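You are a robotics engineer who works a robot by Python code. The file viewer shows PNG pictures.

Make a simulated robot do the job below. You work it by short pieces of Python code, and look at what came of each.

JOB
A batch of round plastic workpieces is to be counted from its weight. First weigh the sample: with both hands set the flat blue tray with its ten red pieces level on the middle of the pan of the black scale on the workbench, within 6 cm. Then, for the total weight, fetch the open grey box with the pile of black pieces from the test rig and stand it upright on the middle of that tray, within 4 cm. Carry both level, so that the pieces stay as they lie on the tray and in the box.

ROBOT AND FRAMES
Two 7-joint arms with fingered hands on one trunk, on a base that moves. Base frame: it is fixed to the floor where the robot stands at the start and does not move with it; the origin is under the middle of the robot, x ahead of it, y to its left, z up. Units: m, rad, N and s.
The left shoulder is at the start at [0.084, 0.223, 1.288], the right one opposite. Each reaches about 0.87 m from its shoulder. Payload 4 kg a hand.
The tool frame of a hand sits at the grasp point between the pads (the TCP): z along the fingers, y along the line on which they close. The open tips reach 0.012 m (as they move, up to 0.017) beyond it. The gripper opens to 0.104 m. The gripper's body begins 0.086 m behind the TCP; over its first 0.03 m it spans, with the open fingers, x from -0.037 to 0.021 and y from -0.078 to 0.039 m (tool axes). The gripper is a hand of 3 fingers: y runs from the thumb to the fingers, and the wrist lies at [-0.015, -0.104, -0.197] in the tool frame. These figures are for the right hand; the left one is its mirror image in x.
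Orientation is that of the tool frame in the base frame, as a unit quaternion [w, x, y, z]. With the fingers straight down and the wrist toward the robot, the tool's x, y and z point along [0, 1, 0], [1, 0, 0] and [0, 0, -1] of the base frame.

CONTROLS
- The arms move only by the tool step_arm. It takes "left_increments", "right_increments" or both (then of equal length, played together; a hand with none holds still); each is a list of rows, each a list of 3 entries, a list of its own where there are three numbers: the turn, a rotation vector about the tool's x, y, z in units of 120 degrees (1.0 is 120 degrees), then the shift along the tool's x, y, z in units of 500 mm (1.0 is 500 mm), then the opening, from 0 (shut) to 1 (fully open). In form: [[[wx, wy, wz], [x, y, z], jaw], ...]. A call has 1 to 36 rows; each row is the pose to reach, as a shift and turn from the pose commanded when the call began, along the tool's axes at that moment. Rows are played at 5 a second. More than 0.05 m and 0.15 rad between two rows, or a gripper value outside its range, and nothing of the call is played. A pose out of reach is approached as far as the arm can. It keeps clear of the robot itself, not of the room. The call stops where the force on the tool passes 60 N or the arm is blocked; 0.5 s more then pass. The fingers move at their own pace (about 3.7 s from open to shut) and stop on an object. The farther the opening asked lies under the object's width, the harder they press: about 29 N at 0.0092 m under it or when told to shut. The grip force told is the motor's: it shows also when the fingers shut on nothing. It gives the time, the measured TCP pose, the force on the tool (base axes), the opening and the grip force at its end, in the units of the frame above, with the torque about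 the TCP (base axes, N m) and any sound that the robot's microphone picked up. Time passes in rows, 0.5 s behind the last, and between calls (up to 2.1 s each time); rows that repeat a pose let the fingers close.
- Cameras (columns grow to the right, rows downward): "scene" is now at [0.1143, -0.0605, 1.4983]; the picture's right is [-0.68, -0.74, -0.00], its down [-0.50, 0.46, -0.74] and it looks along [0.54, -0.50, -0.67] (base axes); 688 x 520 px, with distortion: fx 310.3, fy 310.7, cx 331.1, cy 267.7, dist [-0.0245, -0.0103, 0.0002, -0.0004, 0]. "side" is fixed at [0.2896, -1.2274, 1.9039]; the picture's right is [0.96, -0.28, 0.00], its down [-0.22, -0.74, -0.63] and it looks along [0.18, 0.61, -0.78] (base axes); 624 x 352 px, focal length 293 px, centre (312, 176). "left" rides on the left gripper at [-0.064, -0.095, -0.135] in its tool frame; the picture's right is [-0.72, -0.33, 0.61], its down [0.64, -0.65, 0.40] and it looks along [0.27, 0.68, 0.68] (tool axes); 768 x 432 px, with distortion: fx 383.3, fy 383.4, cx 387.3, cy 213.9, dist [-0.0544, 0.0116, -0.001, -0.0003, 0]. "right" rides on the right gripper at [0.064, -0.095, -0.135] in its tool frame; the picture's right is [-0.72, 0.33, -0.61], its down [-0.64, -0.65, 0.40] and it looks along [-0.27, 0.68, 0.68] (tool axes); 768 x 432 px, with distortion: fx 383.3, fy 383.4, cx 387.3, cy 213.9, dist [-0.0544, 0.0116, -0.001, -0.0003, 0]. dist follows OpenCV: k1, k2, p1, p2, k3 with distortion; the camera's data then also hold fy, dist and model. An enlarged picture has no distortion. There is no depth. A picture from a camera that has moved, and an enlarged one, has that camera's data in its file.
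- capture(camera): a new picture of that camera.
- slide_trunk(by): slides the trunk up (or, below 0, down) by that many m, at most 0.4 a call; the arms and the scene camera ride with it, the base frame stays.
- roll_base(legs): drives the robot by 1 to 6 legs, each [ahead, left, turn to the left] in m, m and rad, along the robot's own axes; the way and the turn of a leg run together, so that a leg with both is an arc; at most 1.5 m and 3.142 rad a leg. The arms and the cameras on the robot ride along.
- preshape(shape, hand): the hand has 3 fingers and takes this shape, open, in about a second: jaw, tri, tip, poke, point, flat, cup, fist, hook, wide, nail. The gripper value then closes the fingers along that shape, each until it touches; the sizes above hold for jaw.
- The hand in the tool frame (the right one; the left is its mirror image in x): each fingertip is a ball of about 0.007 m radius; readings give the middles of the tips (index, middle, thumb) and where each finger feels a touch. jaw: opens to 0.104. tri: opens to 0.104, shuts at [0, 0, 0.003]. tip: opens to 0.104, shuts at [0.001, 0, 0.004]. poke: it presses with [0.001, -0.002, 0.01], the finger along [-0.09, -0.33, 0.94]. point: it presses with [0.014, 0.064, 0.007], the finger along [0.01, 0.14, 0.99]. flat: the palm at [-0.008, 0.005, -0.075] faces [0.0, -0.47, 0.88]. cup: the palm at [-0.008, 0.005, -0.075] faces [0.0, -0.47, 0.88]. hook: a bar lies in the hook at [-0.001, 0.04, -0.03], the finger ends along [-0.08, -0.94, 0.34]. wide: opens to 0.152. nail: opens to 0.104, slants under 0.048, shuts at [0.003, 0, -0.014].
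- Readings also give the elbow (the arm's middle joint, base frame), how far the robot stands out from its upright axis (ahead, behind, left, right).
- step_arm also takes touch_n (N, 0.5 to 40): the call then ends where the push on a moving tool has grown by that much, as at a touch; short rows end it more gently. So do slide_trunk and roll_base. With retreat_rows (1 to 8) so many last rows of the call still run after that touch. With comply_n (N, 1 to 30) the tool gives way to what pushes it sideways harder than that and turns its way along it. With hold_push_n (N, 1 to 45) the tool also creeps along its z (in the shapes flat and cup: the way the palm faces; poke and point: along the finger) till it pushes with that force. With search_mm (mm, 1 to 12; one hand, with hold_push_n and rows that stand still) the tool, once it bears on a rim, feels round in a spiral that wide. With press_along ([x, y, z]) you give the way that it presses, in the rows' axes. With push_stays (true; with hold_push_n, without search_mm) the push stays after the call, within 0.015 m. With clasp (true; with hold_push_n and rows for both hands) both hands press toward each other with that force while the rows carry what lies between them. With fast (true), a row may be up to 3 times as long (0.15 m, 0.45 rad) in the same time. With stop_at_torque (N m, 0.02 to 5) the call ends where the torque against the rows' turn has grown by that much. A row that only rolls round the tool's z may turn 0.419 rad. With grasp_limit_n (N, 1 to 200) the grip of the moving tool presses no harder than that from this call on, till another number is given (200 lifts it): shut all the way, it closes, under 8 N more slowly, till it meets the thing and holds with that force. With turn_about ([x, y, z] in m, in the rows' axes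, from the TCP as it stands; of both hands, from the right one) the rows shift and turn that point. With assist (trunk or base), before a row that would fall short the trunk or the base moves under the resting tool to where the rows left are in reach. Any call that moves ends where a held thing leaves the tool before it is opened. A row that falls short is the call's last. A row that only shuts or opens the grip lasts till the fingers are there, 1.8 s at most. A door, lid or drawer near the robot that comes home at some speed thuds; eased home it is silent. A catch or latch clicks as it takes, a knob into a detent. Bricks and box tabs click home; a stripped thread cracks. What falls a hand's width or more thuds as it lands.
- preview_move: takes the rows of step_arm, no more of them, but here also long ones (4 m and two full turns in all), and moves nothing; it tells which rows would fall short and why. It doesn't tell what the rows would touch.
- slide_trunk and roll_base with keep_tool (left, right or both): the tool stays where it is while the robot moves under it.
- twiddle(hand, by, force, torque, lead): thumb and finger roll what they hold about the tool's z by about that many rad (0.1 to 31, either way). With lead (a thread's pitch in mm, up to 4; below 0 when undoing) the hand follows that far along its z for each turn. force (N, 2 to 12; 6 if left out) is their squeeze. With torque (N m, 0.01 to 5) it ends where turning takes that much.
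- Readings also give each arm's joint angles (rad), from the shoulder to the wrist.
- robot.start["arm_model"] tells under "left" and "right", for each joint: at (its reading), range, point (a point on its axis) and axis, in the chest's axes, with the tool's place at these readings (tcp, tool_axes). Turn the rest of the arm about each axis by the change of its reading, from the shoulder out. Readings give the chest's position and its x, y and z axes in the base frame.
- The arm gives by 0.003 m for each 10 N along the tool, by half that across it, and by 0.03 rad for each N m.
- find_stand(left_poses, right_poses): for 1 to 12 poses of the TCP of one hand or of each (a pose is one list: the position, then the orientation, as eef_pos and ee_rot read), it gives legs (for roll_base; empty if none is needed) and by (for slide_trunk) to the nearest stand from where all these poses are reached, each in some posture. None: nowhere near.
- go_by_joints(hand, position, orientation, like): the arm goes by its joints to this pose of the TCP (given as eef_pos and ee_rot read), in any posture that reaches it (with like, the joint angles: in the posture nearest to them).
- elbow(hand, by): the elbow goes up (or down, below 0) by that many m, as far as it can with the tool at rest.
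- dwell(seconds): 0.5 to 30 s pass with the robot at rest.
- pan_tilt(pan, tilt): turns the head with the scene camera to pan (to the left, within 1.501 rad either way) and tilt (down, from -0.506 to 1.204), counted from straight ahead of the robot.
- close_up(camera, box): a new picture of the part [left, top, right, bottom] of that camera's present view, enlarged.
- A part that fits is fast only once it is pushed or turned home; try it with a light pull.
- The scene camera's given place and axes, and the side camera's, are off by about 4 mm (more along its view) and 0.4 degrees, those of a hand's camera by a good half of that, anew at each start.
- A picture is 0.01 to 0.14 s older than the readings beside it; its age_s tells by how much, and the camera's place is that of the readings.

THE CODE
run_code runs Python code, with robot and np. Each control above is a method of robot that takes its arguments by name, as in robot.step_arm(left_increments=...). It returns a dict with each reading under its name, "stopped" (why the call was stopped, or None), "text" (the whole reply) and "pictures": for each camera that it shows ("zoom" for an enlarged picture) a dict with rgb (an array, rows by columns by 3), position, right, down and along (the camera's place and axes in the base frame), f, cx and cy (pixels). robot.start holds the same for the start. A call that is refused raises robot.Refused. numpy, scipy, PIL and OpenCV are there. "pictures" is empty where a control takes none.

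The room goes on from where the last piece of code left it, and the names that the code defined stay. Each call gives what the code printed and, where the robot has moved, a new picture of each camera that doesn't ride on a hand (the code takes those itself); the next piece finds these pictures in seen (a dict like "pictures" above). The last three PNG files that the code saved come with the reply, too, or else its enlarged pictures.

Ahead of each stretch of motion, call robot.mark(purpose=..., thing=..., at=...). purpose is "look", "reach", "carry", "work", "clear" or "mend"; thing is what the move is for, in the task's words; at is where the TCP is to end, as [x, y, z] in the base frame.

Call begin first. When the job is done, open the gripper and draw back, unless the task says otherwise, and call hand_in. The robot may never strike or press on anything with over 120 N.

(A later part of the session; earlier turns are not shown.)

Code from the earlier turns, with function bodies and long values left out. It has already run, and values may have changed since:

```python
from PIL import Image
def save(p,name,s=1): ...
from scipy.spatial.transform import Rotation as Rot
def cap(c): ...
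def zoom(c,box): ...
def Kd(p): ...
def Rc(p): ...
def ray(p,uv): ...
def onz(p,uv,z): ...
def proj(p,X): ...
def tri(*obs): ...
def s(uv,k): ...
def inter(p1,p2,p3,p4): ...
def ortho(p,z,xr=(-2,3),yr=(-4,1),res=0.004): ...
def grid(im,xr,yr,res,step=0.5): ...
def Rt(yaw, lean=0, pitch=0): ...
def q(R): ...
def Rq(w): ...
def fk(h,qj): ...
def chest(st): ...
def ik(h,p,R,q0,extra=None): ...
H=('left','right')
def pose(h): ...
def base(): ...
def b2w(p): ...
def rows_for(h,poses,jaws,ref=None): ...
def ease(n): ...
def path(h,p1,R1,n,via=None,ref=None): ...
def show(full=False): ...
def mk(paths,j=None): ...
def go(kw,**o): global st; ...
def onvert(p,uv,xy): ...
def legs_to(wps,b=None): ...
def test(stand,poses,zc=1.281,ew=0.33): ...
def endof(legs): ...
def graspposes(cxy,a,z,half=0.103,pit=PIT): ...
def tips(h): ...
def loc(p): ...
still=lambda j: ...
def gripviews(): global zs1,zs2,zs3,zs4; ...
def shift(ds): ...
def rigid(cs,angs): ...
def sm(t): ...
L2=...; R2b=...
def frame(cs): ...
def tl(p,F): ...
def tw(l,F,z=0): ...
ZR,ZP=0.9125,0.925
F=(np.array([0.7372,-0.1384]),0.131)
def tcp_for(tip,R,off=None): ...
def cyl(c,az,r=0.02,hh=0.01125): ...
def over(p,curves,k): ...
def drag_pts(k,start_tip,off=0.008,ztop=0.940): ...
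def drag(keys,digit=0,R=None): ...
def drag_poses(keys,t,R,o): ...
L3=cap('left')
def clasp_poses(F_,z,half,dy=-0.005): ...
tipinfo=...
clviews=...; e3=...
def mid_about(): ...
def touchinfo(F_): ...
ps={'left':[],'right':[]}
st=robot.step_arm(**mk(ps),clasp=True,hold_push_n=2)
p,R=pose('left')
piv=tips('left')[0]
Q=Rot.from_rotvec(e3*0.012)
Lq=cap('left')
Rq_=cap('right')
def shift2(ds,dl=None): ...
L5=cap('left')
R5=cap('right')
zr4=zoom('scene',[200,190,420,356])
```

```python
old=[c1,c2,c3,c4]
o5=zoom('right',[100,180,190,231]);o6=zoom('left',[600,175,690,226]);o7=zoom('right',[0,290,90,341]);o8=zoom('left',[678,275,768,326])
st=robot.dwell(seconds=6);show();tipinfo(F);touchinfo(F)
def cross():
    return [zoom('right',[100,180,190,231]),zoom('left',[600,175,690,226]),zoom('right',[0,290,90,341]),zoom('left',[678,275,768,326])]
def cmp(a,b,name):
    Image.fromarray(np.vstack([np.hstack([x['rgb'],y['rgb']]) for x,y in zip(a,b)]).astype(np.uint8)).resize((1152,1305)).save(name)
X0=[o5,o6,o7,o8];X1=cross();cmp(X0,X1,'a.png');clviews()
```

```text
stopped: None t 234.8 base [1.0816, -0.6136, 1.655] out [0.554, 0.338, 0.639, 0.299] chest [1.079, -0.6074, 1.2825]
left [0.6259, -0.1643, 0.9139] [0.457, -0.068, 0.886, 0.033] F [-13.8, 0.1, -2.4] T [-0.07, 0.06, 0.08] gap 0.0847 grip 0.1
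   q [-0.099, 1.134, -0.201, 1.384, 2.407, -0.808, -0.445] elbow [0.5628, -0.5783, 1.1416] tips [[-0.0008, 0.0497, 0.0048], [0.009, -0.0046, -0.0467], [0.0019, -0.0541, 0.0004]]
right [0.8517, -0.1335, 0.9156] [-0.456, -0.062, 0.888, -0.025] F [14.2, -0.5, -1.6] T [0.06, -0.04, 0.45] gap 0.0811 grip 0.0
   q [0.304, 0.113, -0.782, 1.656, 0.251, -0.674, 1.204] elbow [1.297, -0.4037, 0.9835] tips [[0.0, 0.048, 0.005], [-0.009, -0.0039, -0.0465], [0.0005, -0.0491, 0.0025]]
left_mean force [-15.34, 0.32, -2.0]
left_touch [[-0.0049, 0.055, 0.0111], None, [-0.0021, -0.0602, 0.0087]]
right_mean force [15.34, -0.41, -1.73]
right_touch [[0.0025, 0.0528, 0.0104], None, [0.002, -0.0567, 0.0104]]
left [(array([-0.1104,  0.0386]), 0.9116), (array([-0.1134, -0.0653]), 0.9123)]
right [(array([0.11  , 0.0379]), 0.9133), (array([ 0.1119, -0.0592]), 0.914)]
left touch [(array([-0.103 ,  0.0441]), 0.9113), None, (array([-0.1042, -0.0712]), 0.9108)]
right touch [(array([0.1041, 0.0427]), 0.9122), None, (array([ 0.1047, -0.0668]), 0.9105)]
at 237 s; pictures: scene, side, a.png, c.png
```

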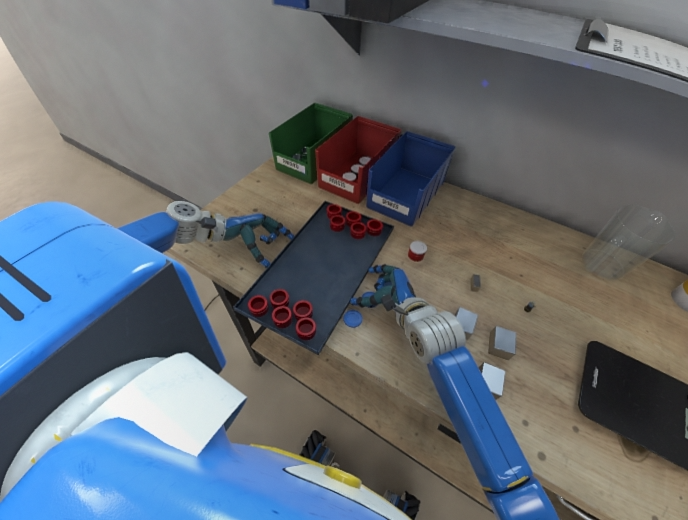

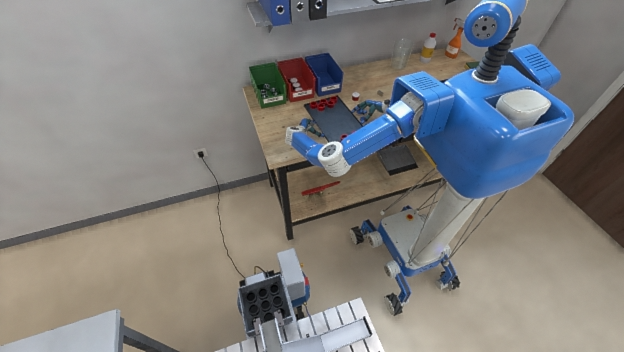

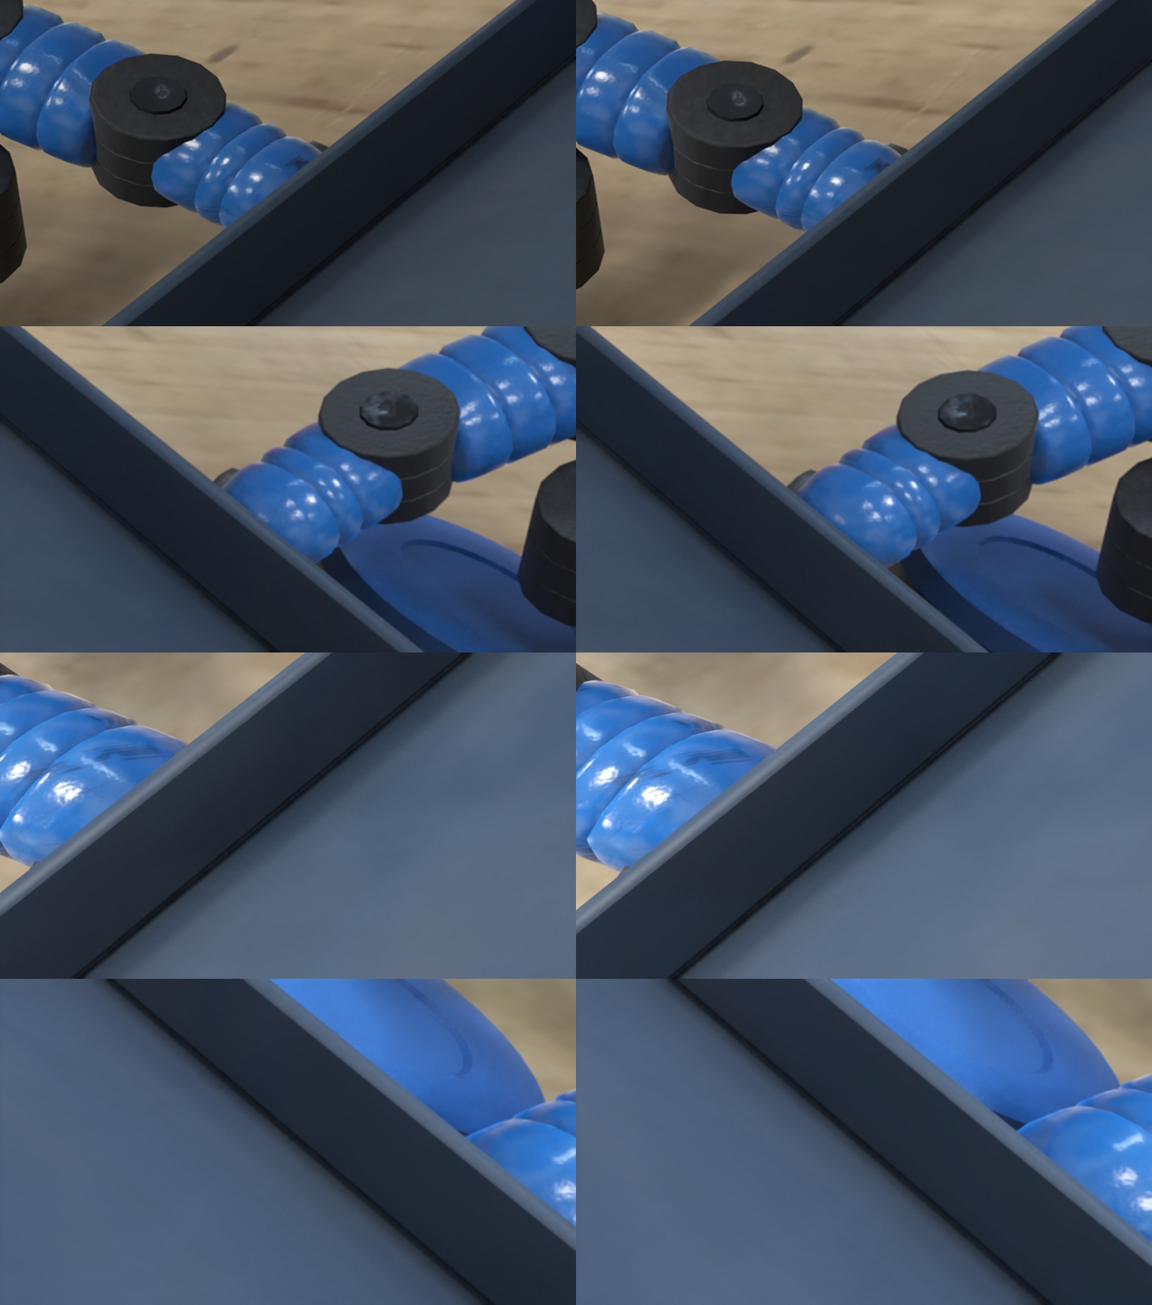

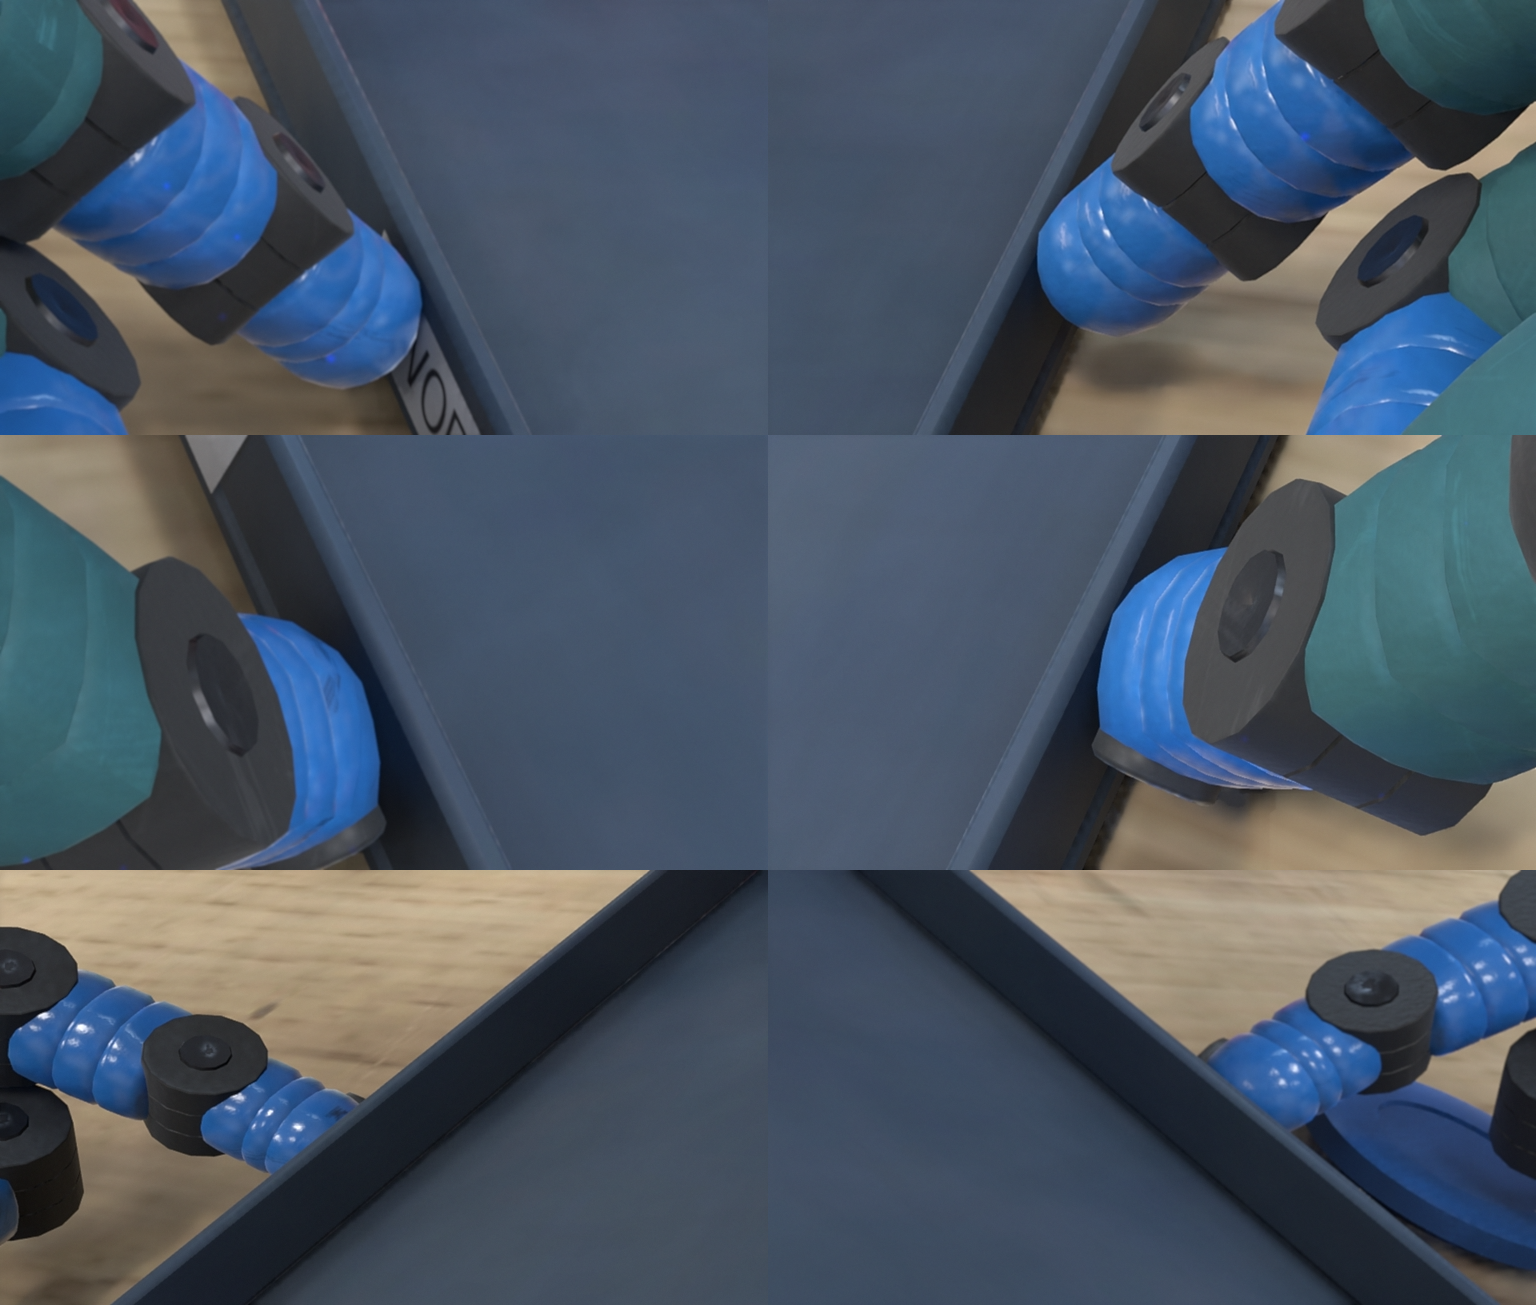

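```python
e1=onz(zr4,s((100,540),2),0.899);e2=onz(zr4,s((900,1025),2),0.899);e0=onz(L3,s((640,470),1.5),0.899);print(e0,e1,e2,tl(e0,F))
def base_for(F_from,F_to):
    da=F_to[1]-F_from[1];b=base();r_=Rot.from_euler('z',da).apply([b[0]-F_from[0][0],b[1]-F_from[0][1],0])
    return [F_to[0][0]+r_[0],F_to[0][1]+r_[1],b[2]+da]
F2=(np.array([0.722,-0.240]),np.radians(3.0));bt=base_for(F,F2);b0=base();print(bt,legs_to([bt]))
robot.mark(purpose="mend",thing="flat blue tray (draw it over the bench edge to get the fingers under it)",at=[0.835,-0.245,0.915])
st=robot.roll_base(legs=legs_to([bt]),touch_n=10);show()
def moved(F_,b0,b1):
    da=b1[2]-b0[2];r_=Rot.from_euler('z',da).apply([F_[0][0]-b0[0],F_[0][1]-b0[1],0]);return (b1[:2]+r_[:2],F_[1]+da)
F2=moved(F,b0,base());print(F2);tipinfo(F2);touchinfo(F2)
X2=cross();cmp(X1,X2,'a.png')
S9=cap('scene');uv=proj(S9,tw((0,0),F2,0.91))[0];zr5=zoom('scene',[int(uv[0]-120),int(uv[1]-85),int(uv[0]+120),int(uv[1]+96)]);save(zr5,'b.png',2)
```

```text
[ 0.6473 -0.3221  0.899 ] [ 0.5506 -0.308   0.899 ] [ 0.9054 -0.2855  0.899 ] [-0.1131 -0.1704]
[np.float64(1.028004336983534), np.float64(-0.740787126179645), np.float64(1.57635987755983)] [[-0.12468640309962153, 0.05926365767361984, -0.07864012244017005]]
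stopped: None t 240.8 base [1.0254, -0.7356, 1.574] out [0.553, 0.337, 0.639, 0.299] chest [1.0245, -0.7324, 1.2829]
left [0.6086, -0.2542, 0.9134] [0.458, -0.034, 0.888, 0.017] F [-15.7, 3.4, -1.9] T [-0.01, 0.06, 0.15] gap 0.0848 grip 0.1
   q [-0.099, 1.133, -0.201, 1.384, 2.407, -0.805, -0.445] elbow [0.5128, -0.6612, 1.1399] tips [[-0.0008, 0.0497, 0.0048], [0.009, -0.0046, -0.0467], [0.0019, -0.0541, 0.0004]]
right [0.8378, -0.2416, 0.9155] [-0.456, -0.025, 0.889, -0.007] F [14.9, -2.3, -1.8] T [0.06, -0.1, 0.47] gap 0.082 grip 0.0
   q [0.304, 0.113, -0.782, 1.656, 0.251, -0.674, 1.204] elbow [1.26, -0.5463, 0.9811] tips [[0.0001, 0.0491, 0.0045], [-0.009, -0.0039, -0.0465], [-0.0016, -0.0474, 0.0025]]
left_touch [[-0.0044, 0.0556, 0.0108], None, [-0.0011, -0.0602, 0.0081]]
right_touch [[0.0034, 0.0541, 0.0108], None, [0.0025, -0.0543, 0.0107]]
(array([ 0.7206, -0.2341]), np.float64(0.050000000000000044))
left [(array([-0.1098,  0.0353]), 0.9112), (array([-0.1122, -0.0686]), 0.9117)]
right [(array([0.1129, 0.0358]), 0.9135), (array([ 0.1156, -0.0607]), 0.9123)]
left touch [(array([-0.1029,  0.0414]), 0.9107), None, (array([-0.104 , -0.0745]), 0.9097)]
right touch [(array([0.1059, 0.0408]), 0.9125), None, (array([ 0.1066, -0.0676]), 0.9107)]
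at 242 s; pictures: scene, side, a.png, b.png
```

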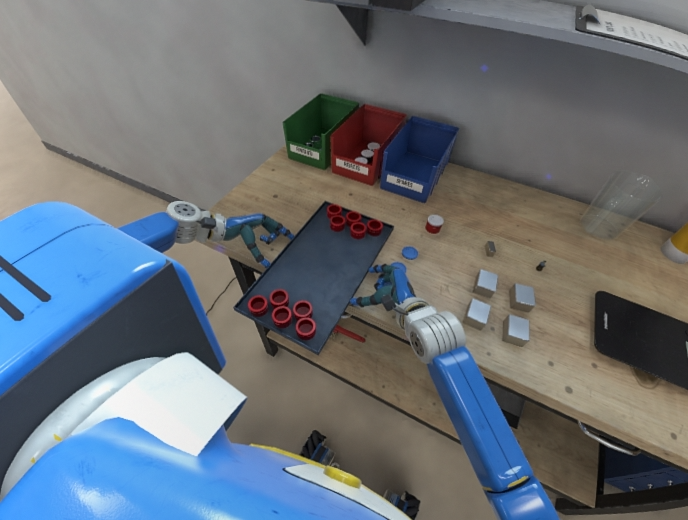

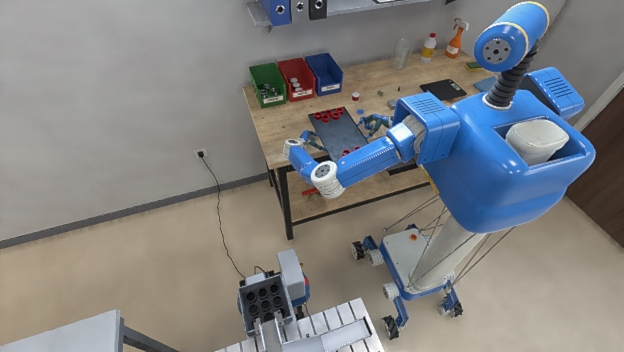

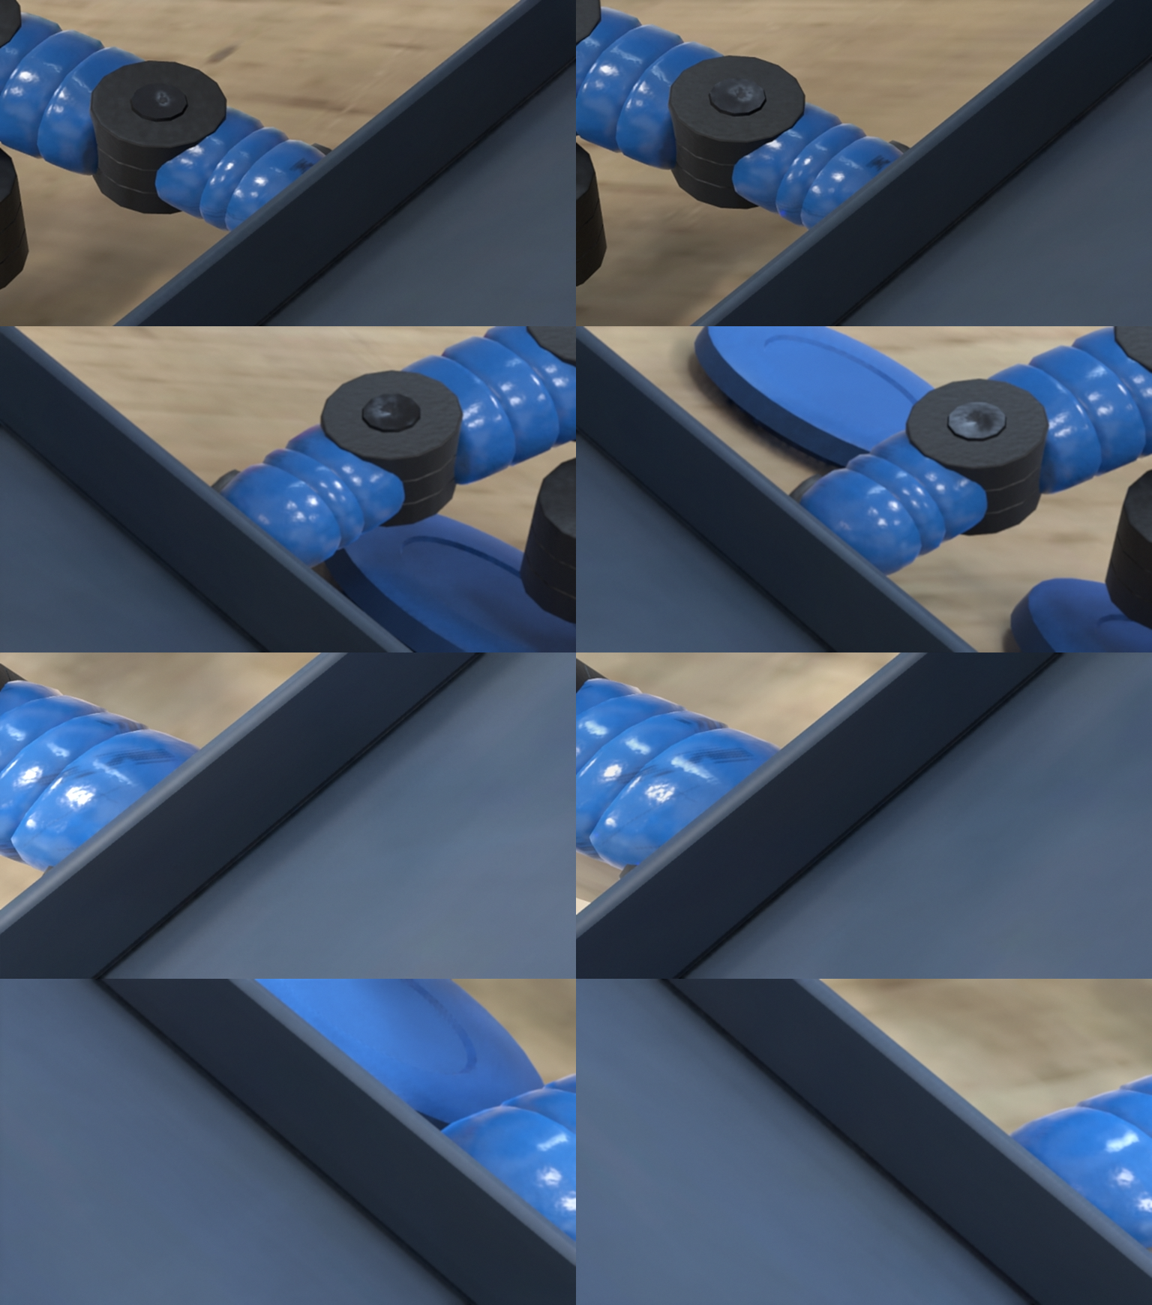

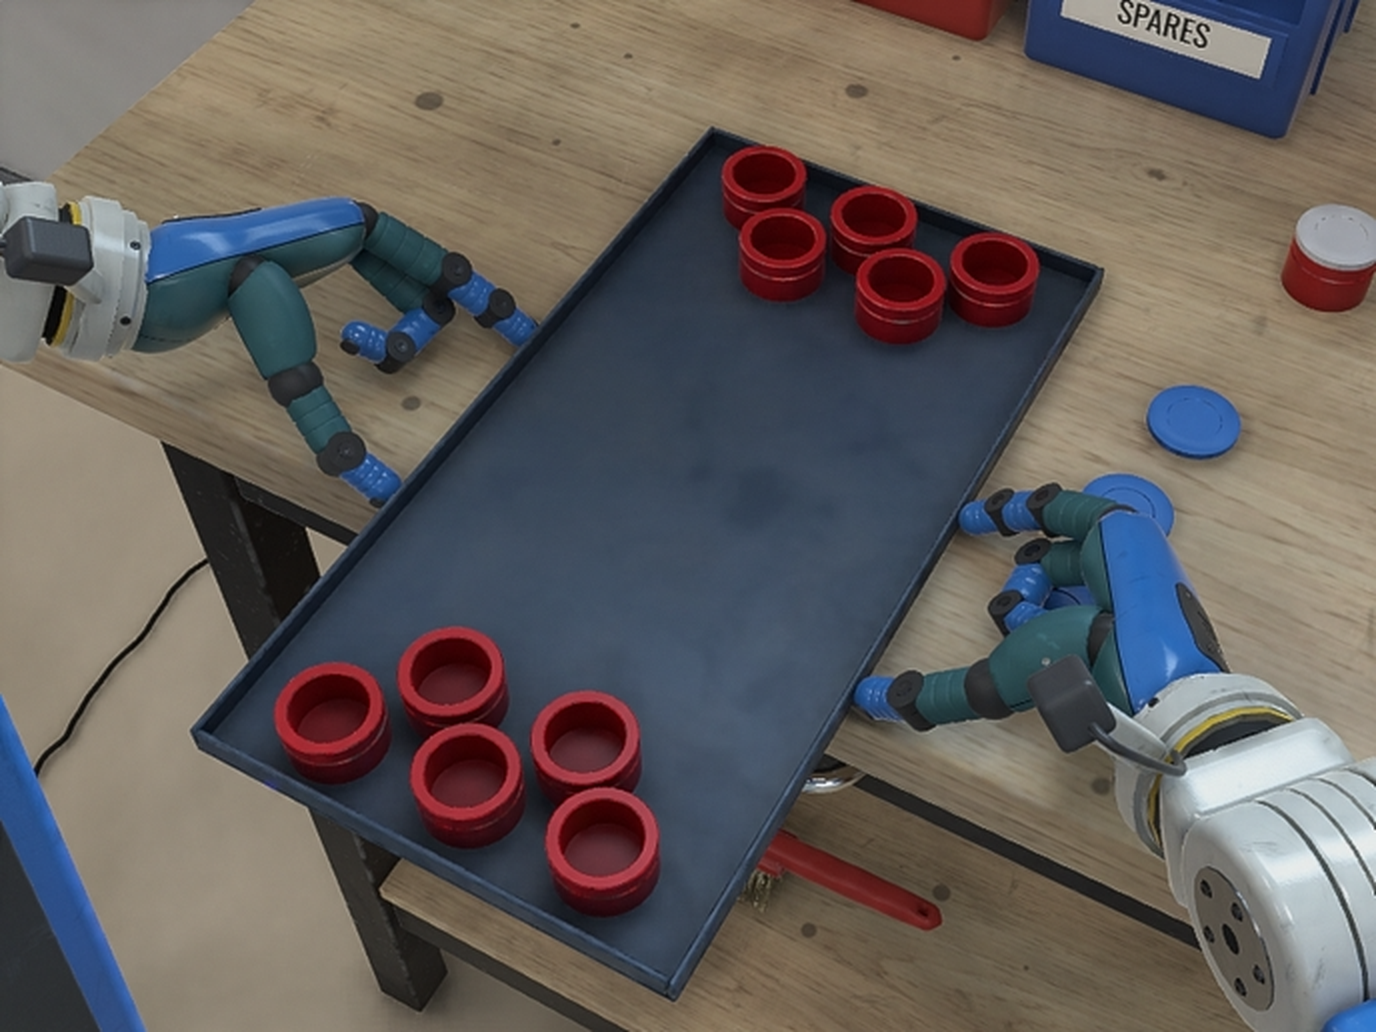

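```python
print('edge',[tl(onz(zr5,s(u,2),0.899),F2) for u in [(160,408),(350,505),(860,738),(1100,850)]])
ex2=np.array([np.cos(F2[1]),np.sin(F2[1]),0]);ey2=np.array([-ex2[1],ex2[0],0]);Z=np.array([0,0,1.])
ps={}
for h,sg in (('left',-1),('right',1)):
    p,R=pose(h)
    ps[h]=[(p-ey2*b+Z*z+sg*ex2*o,R) for b,z,o in [(.002,0,0),(.006,0,0),(.008,-.0015,0),(.008,-.003,0),(.008,-.003,.002),(.008,-.003,.004),(.008,-.003,.007),(.008,-.002,.011),(.008,.004,.018),(.008,.012,.024),(.008,.015,.026)]]
go(mk(ps));F2=(F2[0]-ey2[:2]*0.008+ex2[:2]*0.0014,F2[1]);tipinfo(F2)
S9=cap('scene');uv=proj(S9,tw((0,0),F2,0.91))[0];zr5=zoom('scene',[int(uv[0]-120),int(uv[1]-85),int(uv[0]+120),int(uv[1]+96)]);save(zr5,'c.png',2)
L4=cap('left');R4=cap('right');save(L4,'a.png',2);save(R4,'b.png',2)
```

```text
edge [array([-0.2341, -0.0684]), array([-0.127, -0.072]), array([ 0.1138, -0.0695]), array([ 0.2125, -0.0694])]
stopped: None t 247.1 base [1.0254, -0.7356, 1.574] out [0.545, 0.337, 0.659, 0.326] chest [1.0252, -0.7334, 1.2832]
left [0.5897, -0.2638, 0.9298] [0.463, -0.028, 0.886, 0.015] F [0.6, 0.0, -0.1] T [0.02, 0.02, -0.04] gap 0.0979 grip 0.0
   q [-0.126, 1.155, -0.15, 1.361, 2.433, -0.874, -0.457] elbow [0.5104, -0.668, 1.1482] tips [[0.0003, 0.0578, 0.0028], [0.009, -0.0046, -0.0467], [-0.0005, -0.0595, 0.0022]]
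right [0.8574, -0.2495, 0.9325] [-0.462, -0.021, 0.887, -0.005] F [-0.2, -0.3, -0.2] T [-0.04, 0.0, 0.02] gap 0.0862 grip 0.2
   q [0.309, 0.199, -0.803, 1.765, 0.25, -0.707, 1.29] elbow [1.2874, -0.5419, 0.9864] tips [[0.0001, 0.0491, 0.0045], [-0.009, -0.0039, -0.0465], [0.001, -0.0487, 0.0035]]
left joints allow a turn about the tool's z of [1.047, -2.793]
right joints allow a turn about the tool's z of [0.698, -5.76]
left [(array([-0.1323,  0.0427]), 0.928), (array([-0.1307, -0.0746]), 0.9289)]
right [(array([0.1311, 0.0349]), 0.9305), (array([ 0.1306, -0.0629]), 0.9308)]
at 248 s; pictures: scene, side, c.png, a.png, b.png
```

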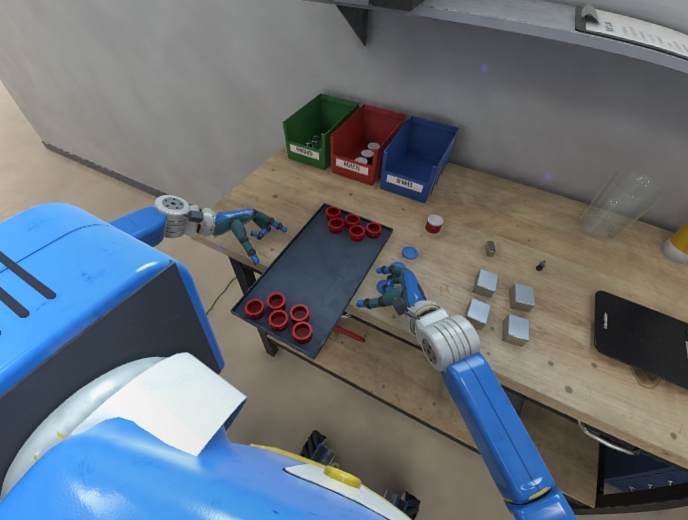

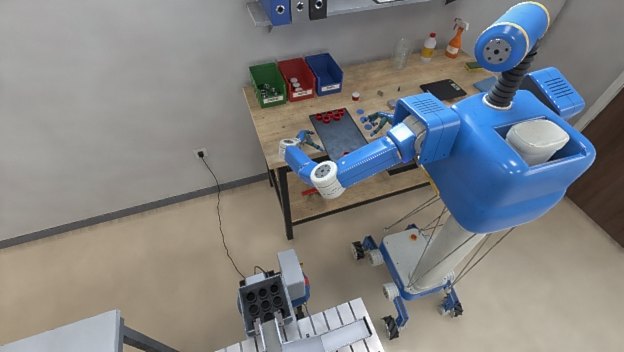

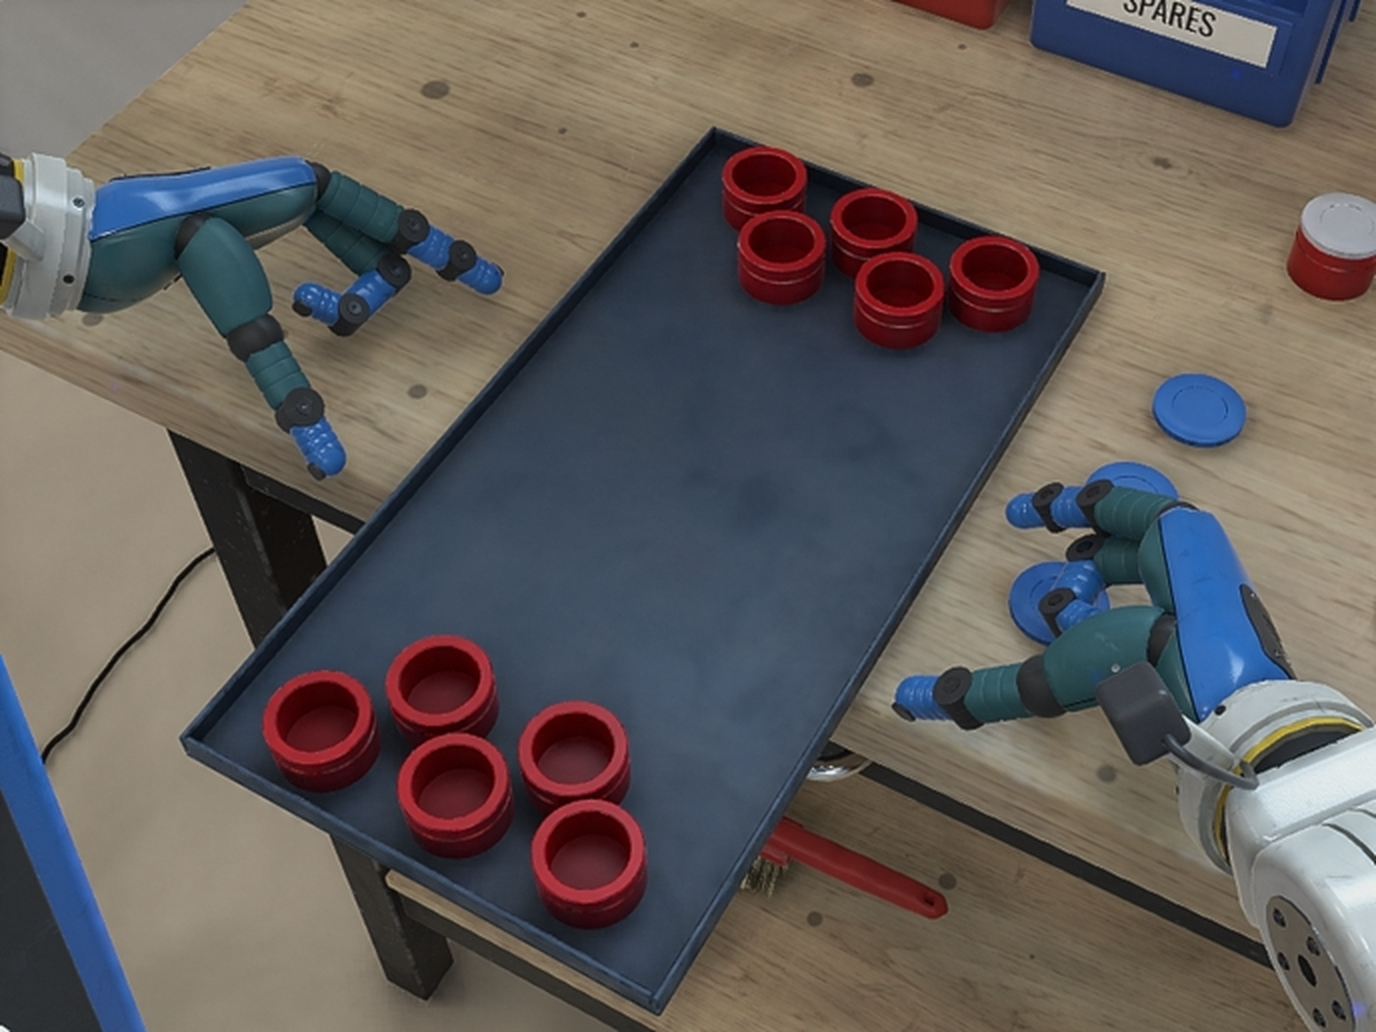

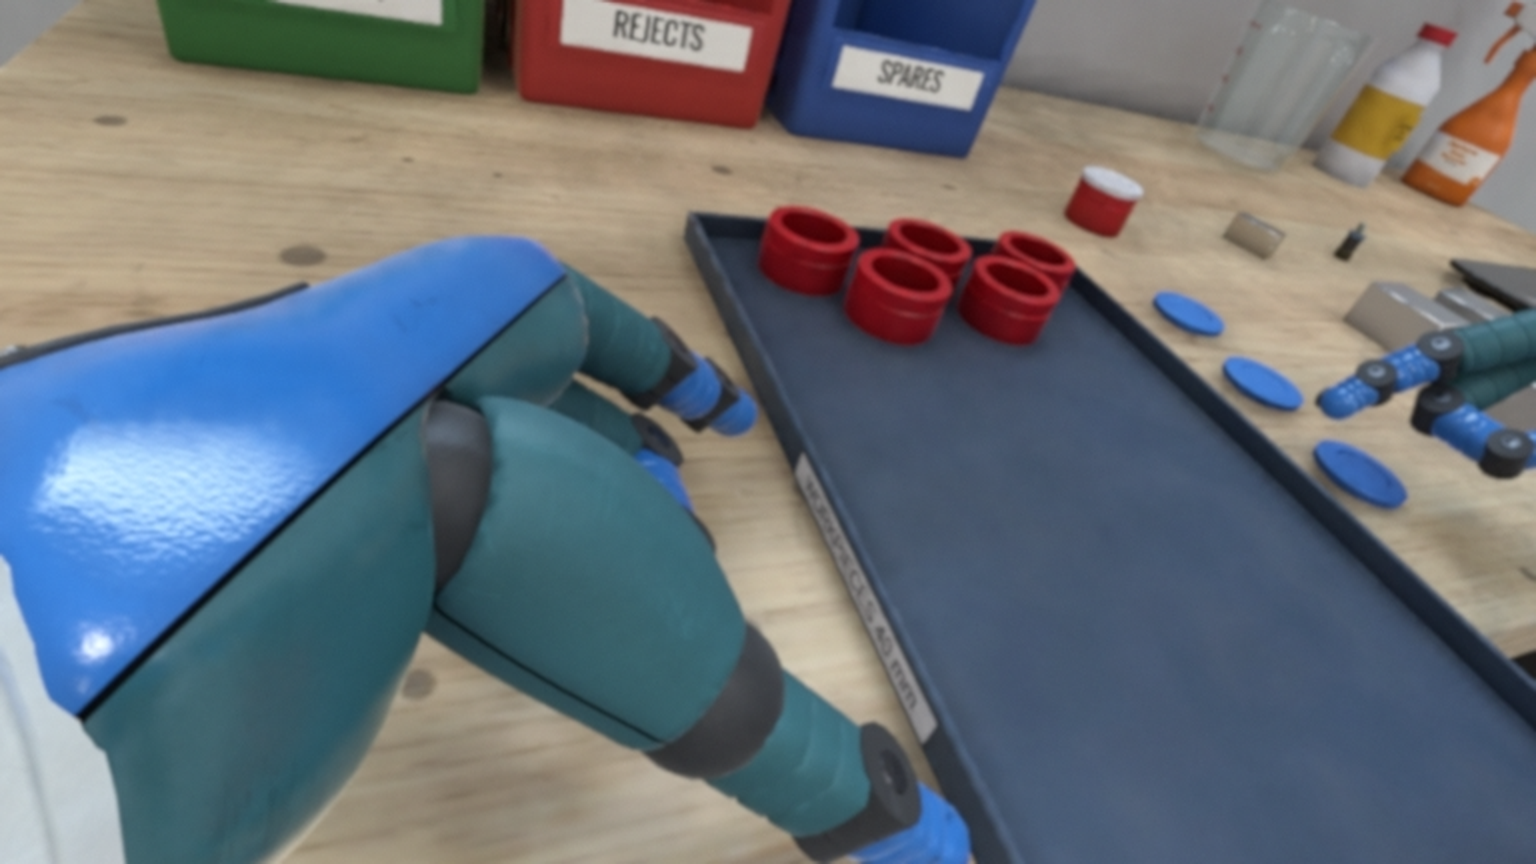

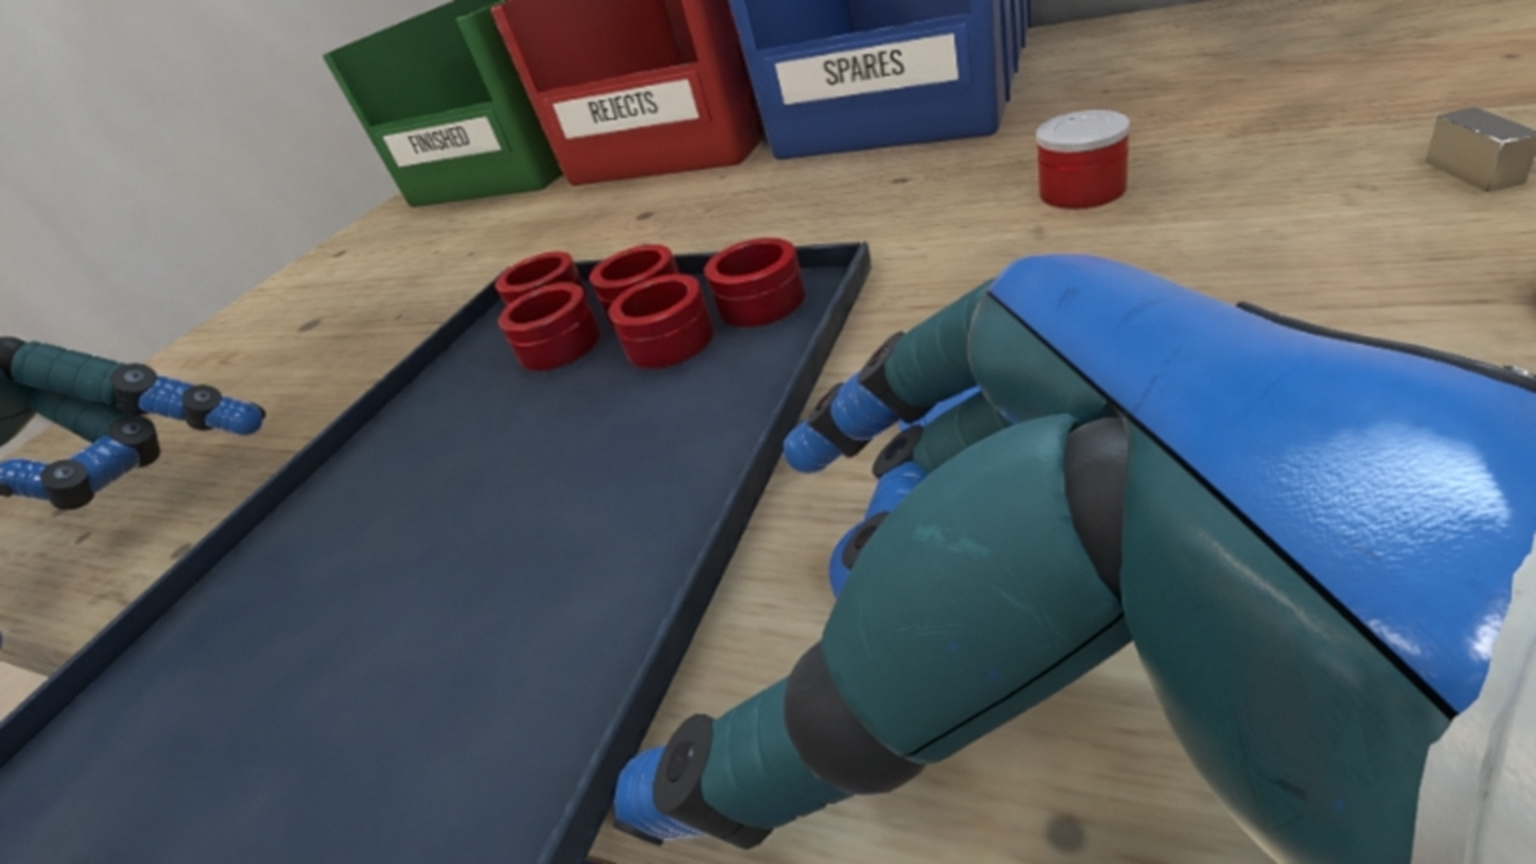

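```python
p,R=pose('right')
FJ={}
for n,obs in dict(DIP=[(zr5,(1046,498)),(L4,(1375,371)),(R4,(826,405))],PIP=[(zr5,(1092,497)),(L4,(1441,345)),(R4,(884,351))],IP=[(zr5,(950,684)),(R4,(679,757))]).items():
    X,e=tri(*[(a,s(b,2)) for a,b in obs]);FJ[n]=R.inv().apply(X-p);print(n,FJ[n],np.round(e,4))
p,R=pose('left')
for n,obs in dict(mPIP=[(zr5,(396,273)),(R4,(130,432))],mDIP=[(zr5,(354,313)),(R4,(65,474))],DIP=[(zr5,(460,259)),(R4,(202,399))],PIP=[(zr5,(413,227)),(R4,(132,378))]).items():
    X,e=tri(*[(a,s(b,2)) for a,b in obs]);print('left',n,R.inv().apply(X-p),np.round(e,4))
for a,b in [((367,87),(259,337)),((373,99),(284,296))]: print('plate',tri((L2,a),(R2b,b)))
print('left rim',[tl(onz(L4,s(u,2),ZR),F2) for u in [(689,212),(805,452),(938,722)]],'right rim',[tl(onz(R4,s(u,2),ZR),F2) for u in [(865,242),(722,530),(552,863)]])
Fh=frame([onz(zr5,s(u,2),ZR) for u in [(180,740),(657,1005),(1106,271),(712,127)]]);print(Fh,F2)
print('edge',[tl(onz(zr5,s(u,2),0.899),Fh) for u in [(160,392),(375,497),(860,722),(1100,835)]],tl(onz(R4,s((590,857),2),0.899),F2),tl(onz(R4,s((45,678),2),0.899),F2))
```

```text
DIP [ 0.0097  0.0503 -0.0128] [0.001  0.0028 0.0032]
PIP [ 0.0137  0.0461 -0.0384] [0.0013 0.0017 0.0019]
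IP [ 0.0097 -0.0479 -0.018 ] [0.002 0.002]
left mPIP [ 0.0058  0.0327 -0.0279] [0.0026 0.0026]
left mDIP [ 0.0053  0.0045 -0.0295] [0.0016 0.0016]
left DIP [-0.0041  0.055  -0.012 ] [0.0017 0.0017]
left PIP [-0.01    0.0464 -0.0357] [0.0023 0.0023]
plate (array([ 1.5078, -0.074 ,  0.9222]), [0.001469400162244959, 0.0014694001622449794])
plate (array([ 1.484 , -0.0744,  0.9212]), [0.0007809534191045349, 0.000780953419104556])
left rim [array([-0.1022,  0.2073]), array([-0.1049,  0.045 ]), array([-0.1057, -0.0463])] right rim [array([0.1066, 0.1912]), array([0.1071, 0.0175]), array([ 0.1064, -0.0764])]
(array([ 0.7209, -0.2412]), np.float64(0.04604576778234626)) (array([ 0.7224, -0.242 ]), np.float64(0.050000000000000044))
edge [array([-0.2381, -0.0617]), array([-0.1186, -0.0633]), array([ 0.1113, -0.0616]), array([ 0.2105, -0.0615])] [ 0.1058 -0.0697] [-0.1326 -0.0714]
at 248 s; pictures: none, as the robot has not moved
```

```python
def cradle(F_,s_=0.010,mi=-0.007,mt=0.0197,lean=np.radians(53),eyi=-0.093,zb=0.899,L=0.090,half=0.106):
    ex_=np.array([np.cos(F_[1]),np.sin(F_[1]),0]);ey_=np.array([-ex_[1],ex_[0],0]);out={}
    for h,sg in (('left',-1),('right',1)):
        inw=-sg*ex_;d=inw*np.sin(lean)-Z*np.cos(lean);m=inw*np.cos(lean)+Z*np.sin(lean)
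        o=tw((sg*half,eyi),F_,zb);I=o+d*s_+m*mi
        dd=-0.0095;dm=mt-mi;T=I+d*dd+m*dm-ey_*np.sqrt(L*L-dd*dd-dm*dm)
        y=(I-T)/L;z=d-(d@y)*y;z/=np.linalg.norm(z);R=Rot.from_matrix(np.stack([np.cross(y,z),y,z],1))
        out[h]=((I+T)/2-R.apply([0,-0.0004,0.0035]),R)
    return out
F2=(F2[0]+ex2[:2]*0.0005,0.047)
robot.mark(purpose="reach",thing="flat blue tray",at=[float(v) for v in cradle(F2)['right'][0]])
st=robot.roll_base(legs=[[-0.125,-0.006,0]]);print(st['stopped'],base());tipinfo(F2)
g=cradle(F2,s_=-0.018,mi=-0.011,mt=0.0235)
kw=mk({h:path(h,*g[h],9,via=[(pose(h)[0]+g[h][0])/2+(ex2*0.008 if h=='right' else -ex2*0.008)]) for h in H},0.72);r=robot.preview_move(**kw);print(r['text'])
g2=cradle(F2);print(robot.preview_move(**mk({h:[g[h],g2[h],(g2[h][0]+Z*0.06,g2[h][1])] for h in H},0.72))['text'])
if r['text'].startswith('every'):
    go(kw);tipinfo(F2)
    L4=cap('left');R4=cap('right');save(L4,'a.png',2);save(R4,'b.png',2)
    def headzoom(P,w=120):
        S_=cap('scene');uv=proj(S_,P)[0];hh=w*0.755
        u=int(np.clip(uv[0],w,688-w));v=int(np.clip(uv[1],hh+1,520-hh-1));return zoom('scene',[int(u-w),int(v-hh),int(u+w),int(v+hh)])
    zr6=headzoom(tw((0,-0.12),F2,0.91),80);save(zr6,'c.png',2)
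```

```text
None [ 1.0342 -0.8618  1.578 ]
left [(array([-0.1338, -0.0854]), 0.9286), (array([-0.131 , -0.2024]), 0.9284)]
right [(array([ 0.1313, -0.0917]), 0.9328), (array([ 0.1317, -0.1895]), 0.933)]
every row is in reach
left fingertips at the last pose, as now bent (base frame): [[0.597, -0.328, 0.896], [0.564, -0.385, 0.94], [0.619, -0.434, 0.939]]
right fingertips at the last pose, as now bent (base frame): [[0.853, -0.324, 0.899], [0.894, -0.369, 0.94], [0.842, -0.414, 0.935]]
every row is in reach
left fingertips at the last pose, as now bent (base frame): [[0.623, -0.326, 0.943], [0.586, -0.385, 0.983], [0.639, -0.437, 0.979]]
right fingertips at the last pose, as now bent (base frame): [[0.828, -0.325, 0.945], [0.872, -0.371, 0.984], [0.823, -0.418, 0.975]]
stopped: None t 252.8 base [1.0342, -0.8617, 1.578] out [0.555, 0.344, 0.64, 0.322] chest [1.0305, -0.8592, 1.2826]
left [0.6059, -0.3806, 0.9186] [0.449, -0.174, 0.867, -0.127] F [0.9, -0.9, -0.3] T [-0.03, 0.04, 0.02] gap 0.0729 grip 0.0
   q [0.044, 1.33, -0.438, 1.417, 2.297, -0.789, 0.079] elbow [0.5018, -0.7595, 1.1954] tips [[0.0, 0.0453, 0.004], [0.009, -0.0046, -0.0467], [-0.0008, -0.0451, 0.0035]]
right [0.8524, -0.3689, 0.919] [-0.443, 0.132, 0.875, -0.142] F [1.0, -0.1, -0.4] T [0.01, 0.01, -0.01] gap 0.0758 grip 0.1
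   q [0.518, 0.222, -0.901, 1.681, 0.387, -0.958, 1.723] elbow [1.2889, -0.6077, 1.0152] tips [[0.0001, 0.0444, 0.0041], [-0.009, -0.0039, -0.0465], [-0.0002, -0.0455, 0.0028]]
left joints allow a turn about the tool's z of [1.222, -2.269]
right joints allow a turn about the tool's z of [1.745, -2.793]
left [(array([-0.1266, -0.0919]), 0.8993), (array([-0.1135, -0.1743]), 0.9342)]
right [(array([ 0.1266, -0.0924]), 0.9005), (array([ 0.1145, -0.175 ]), 0.9339)]
at 253 s; pictures: scene, side, a.png, b.png, c.png
```

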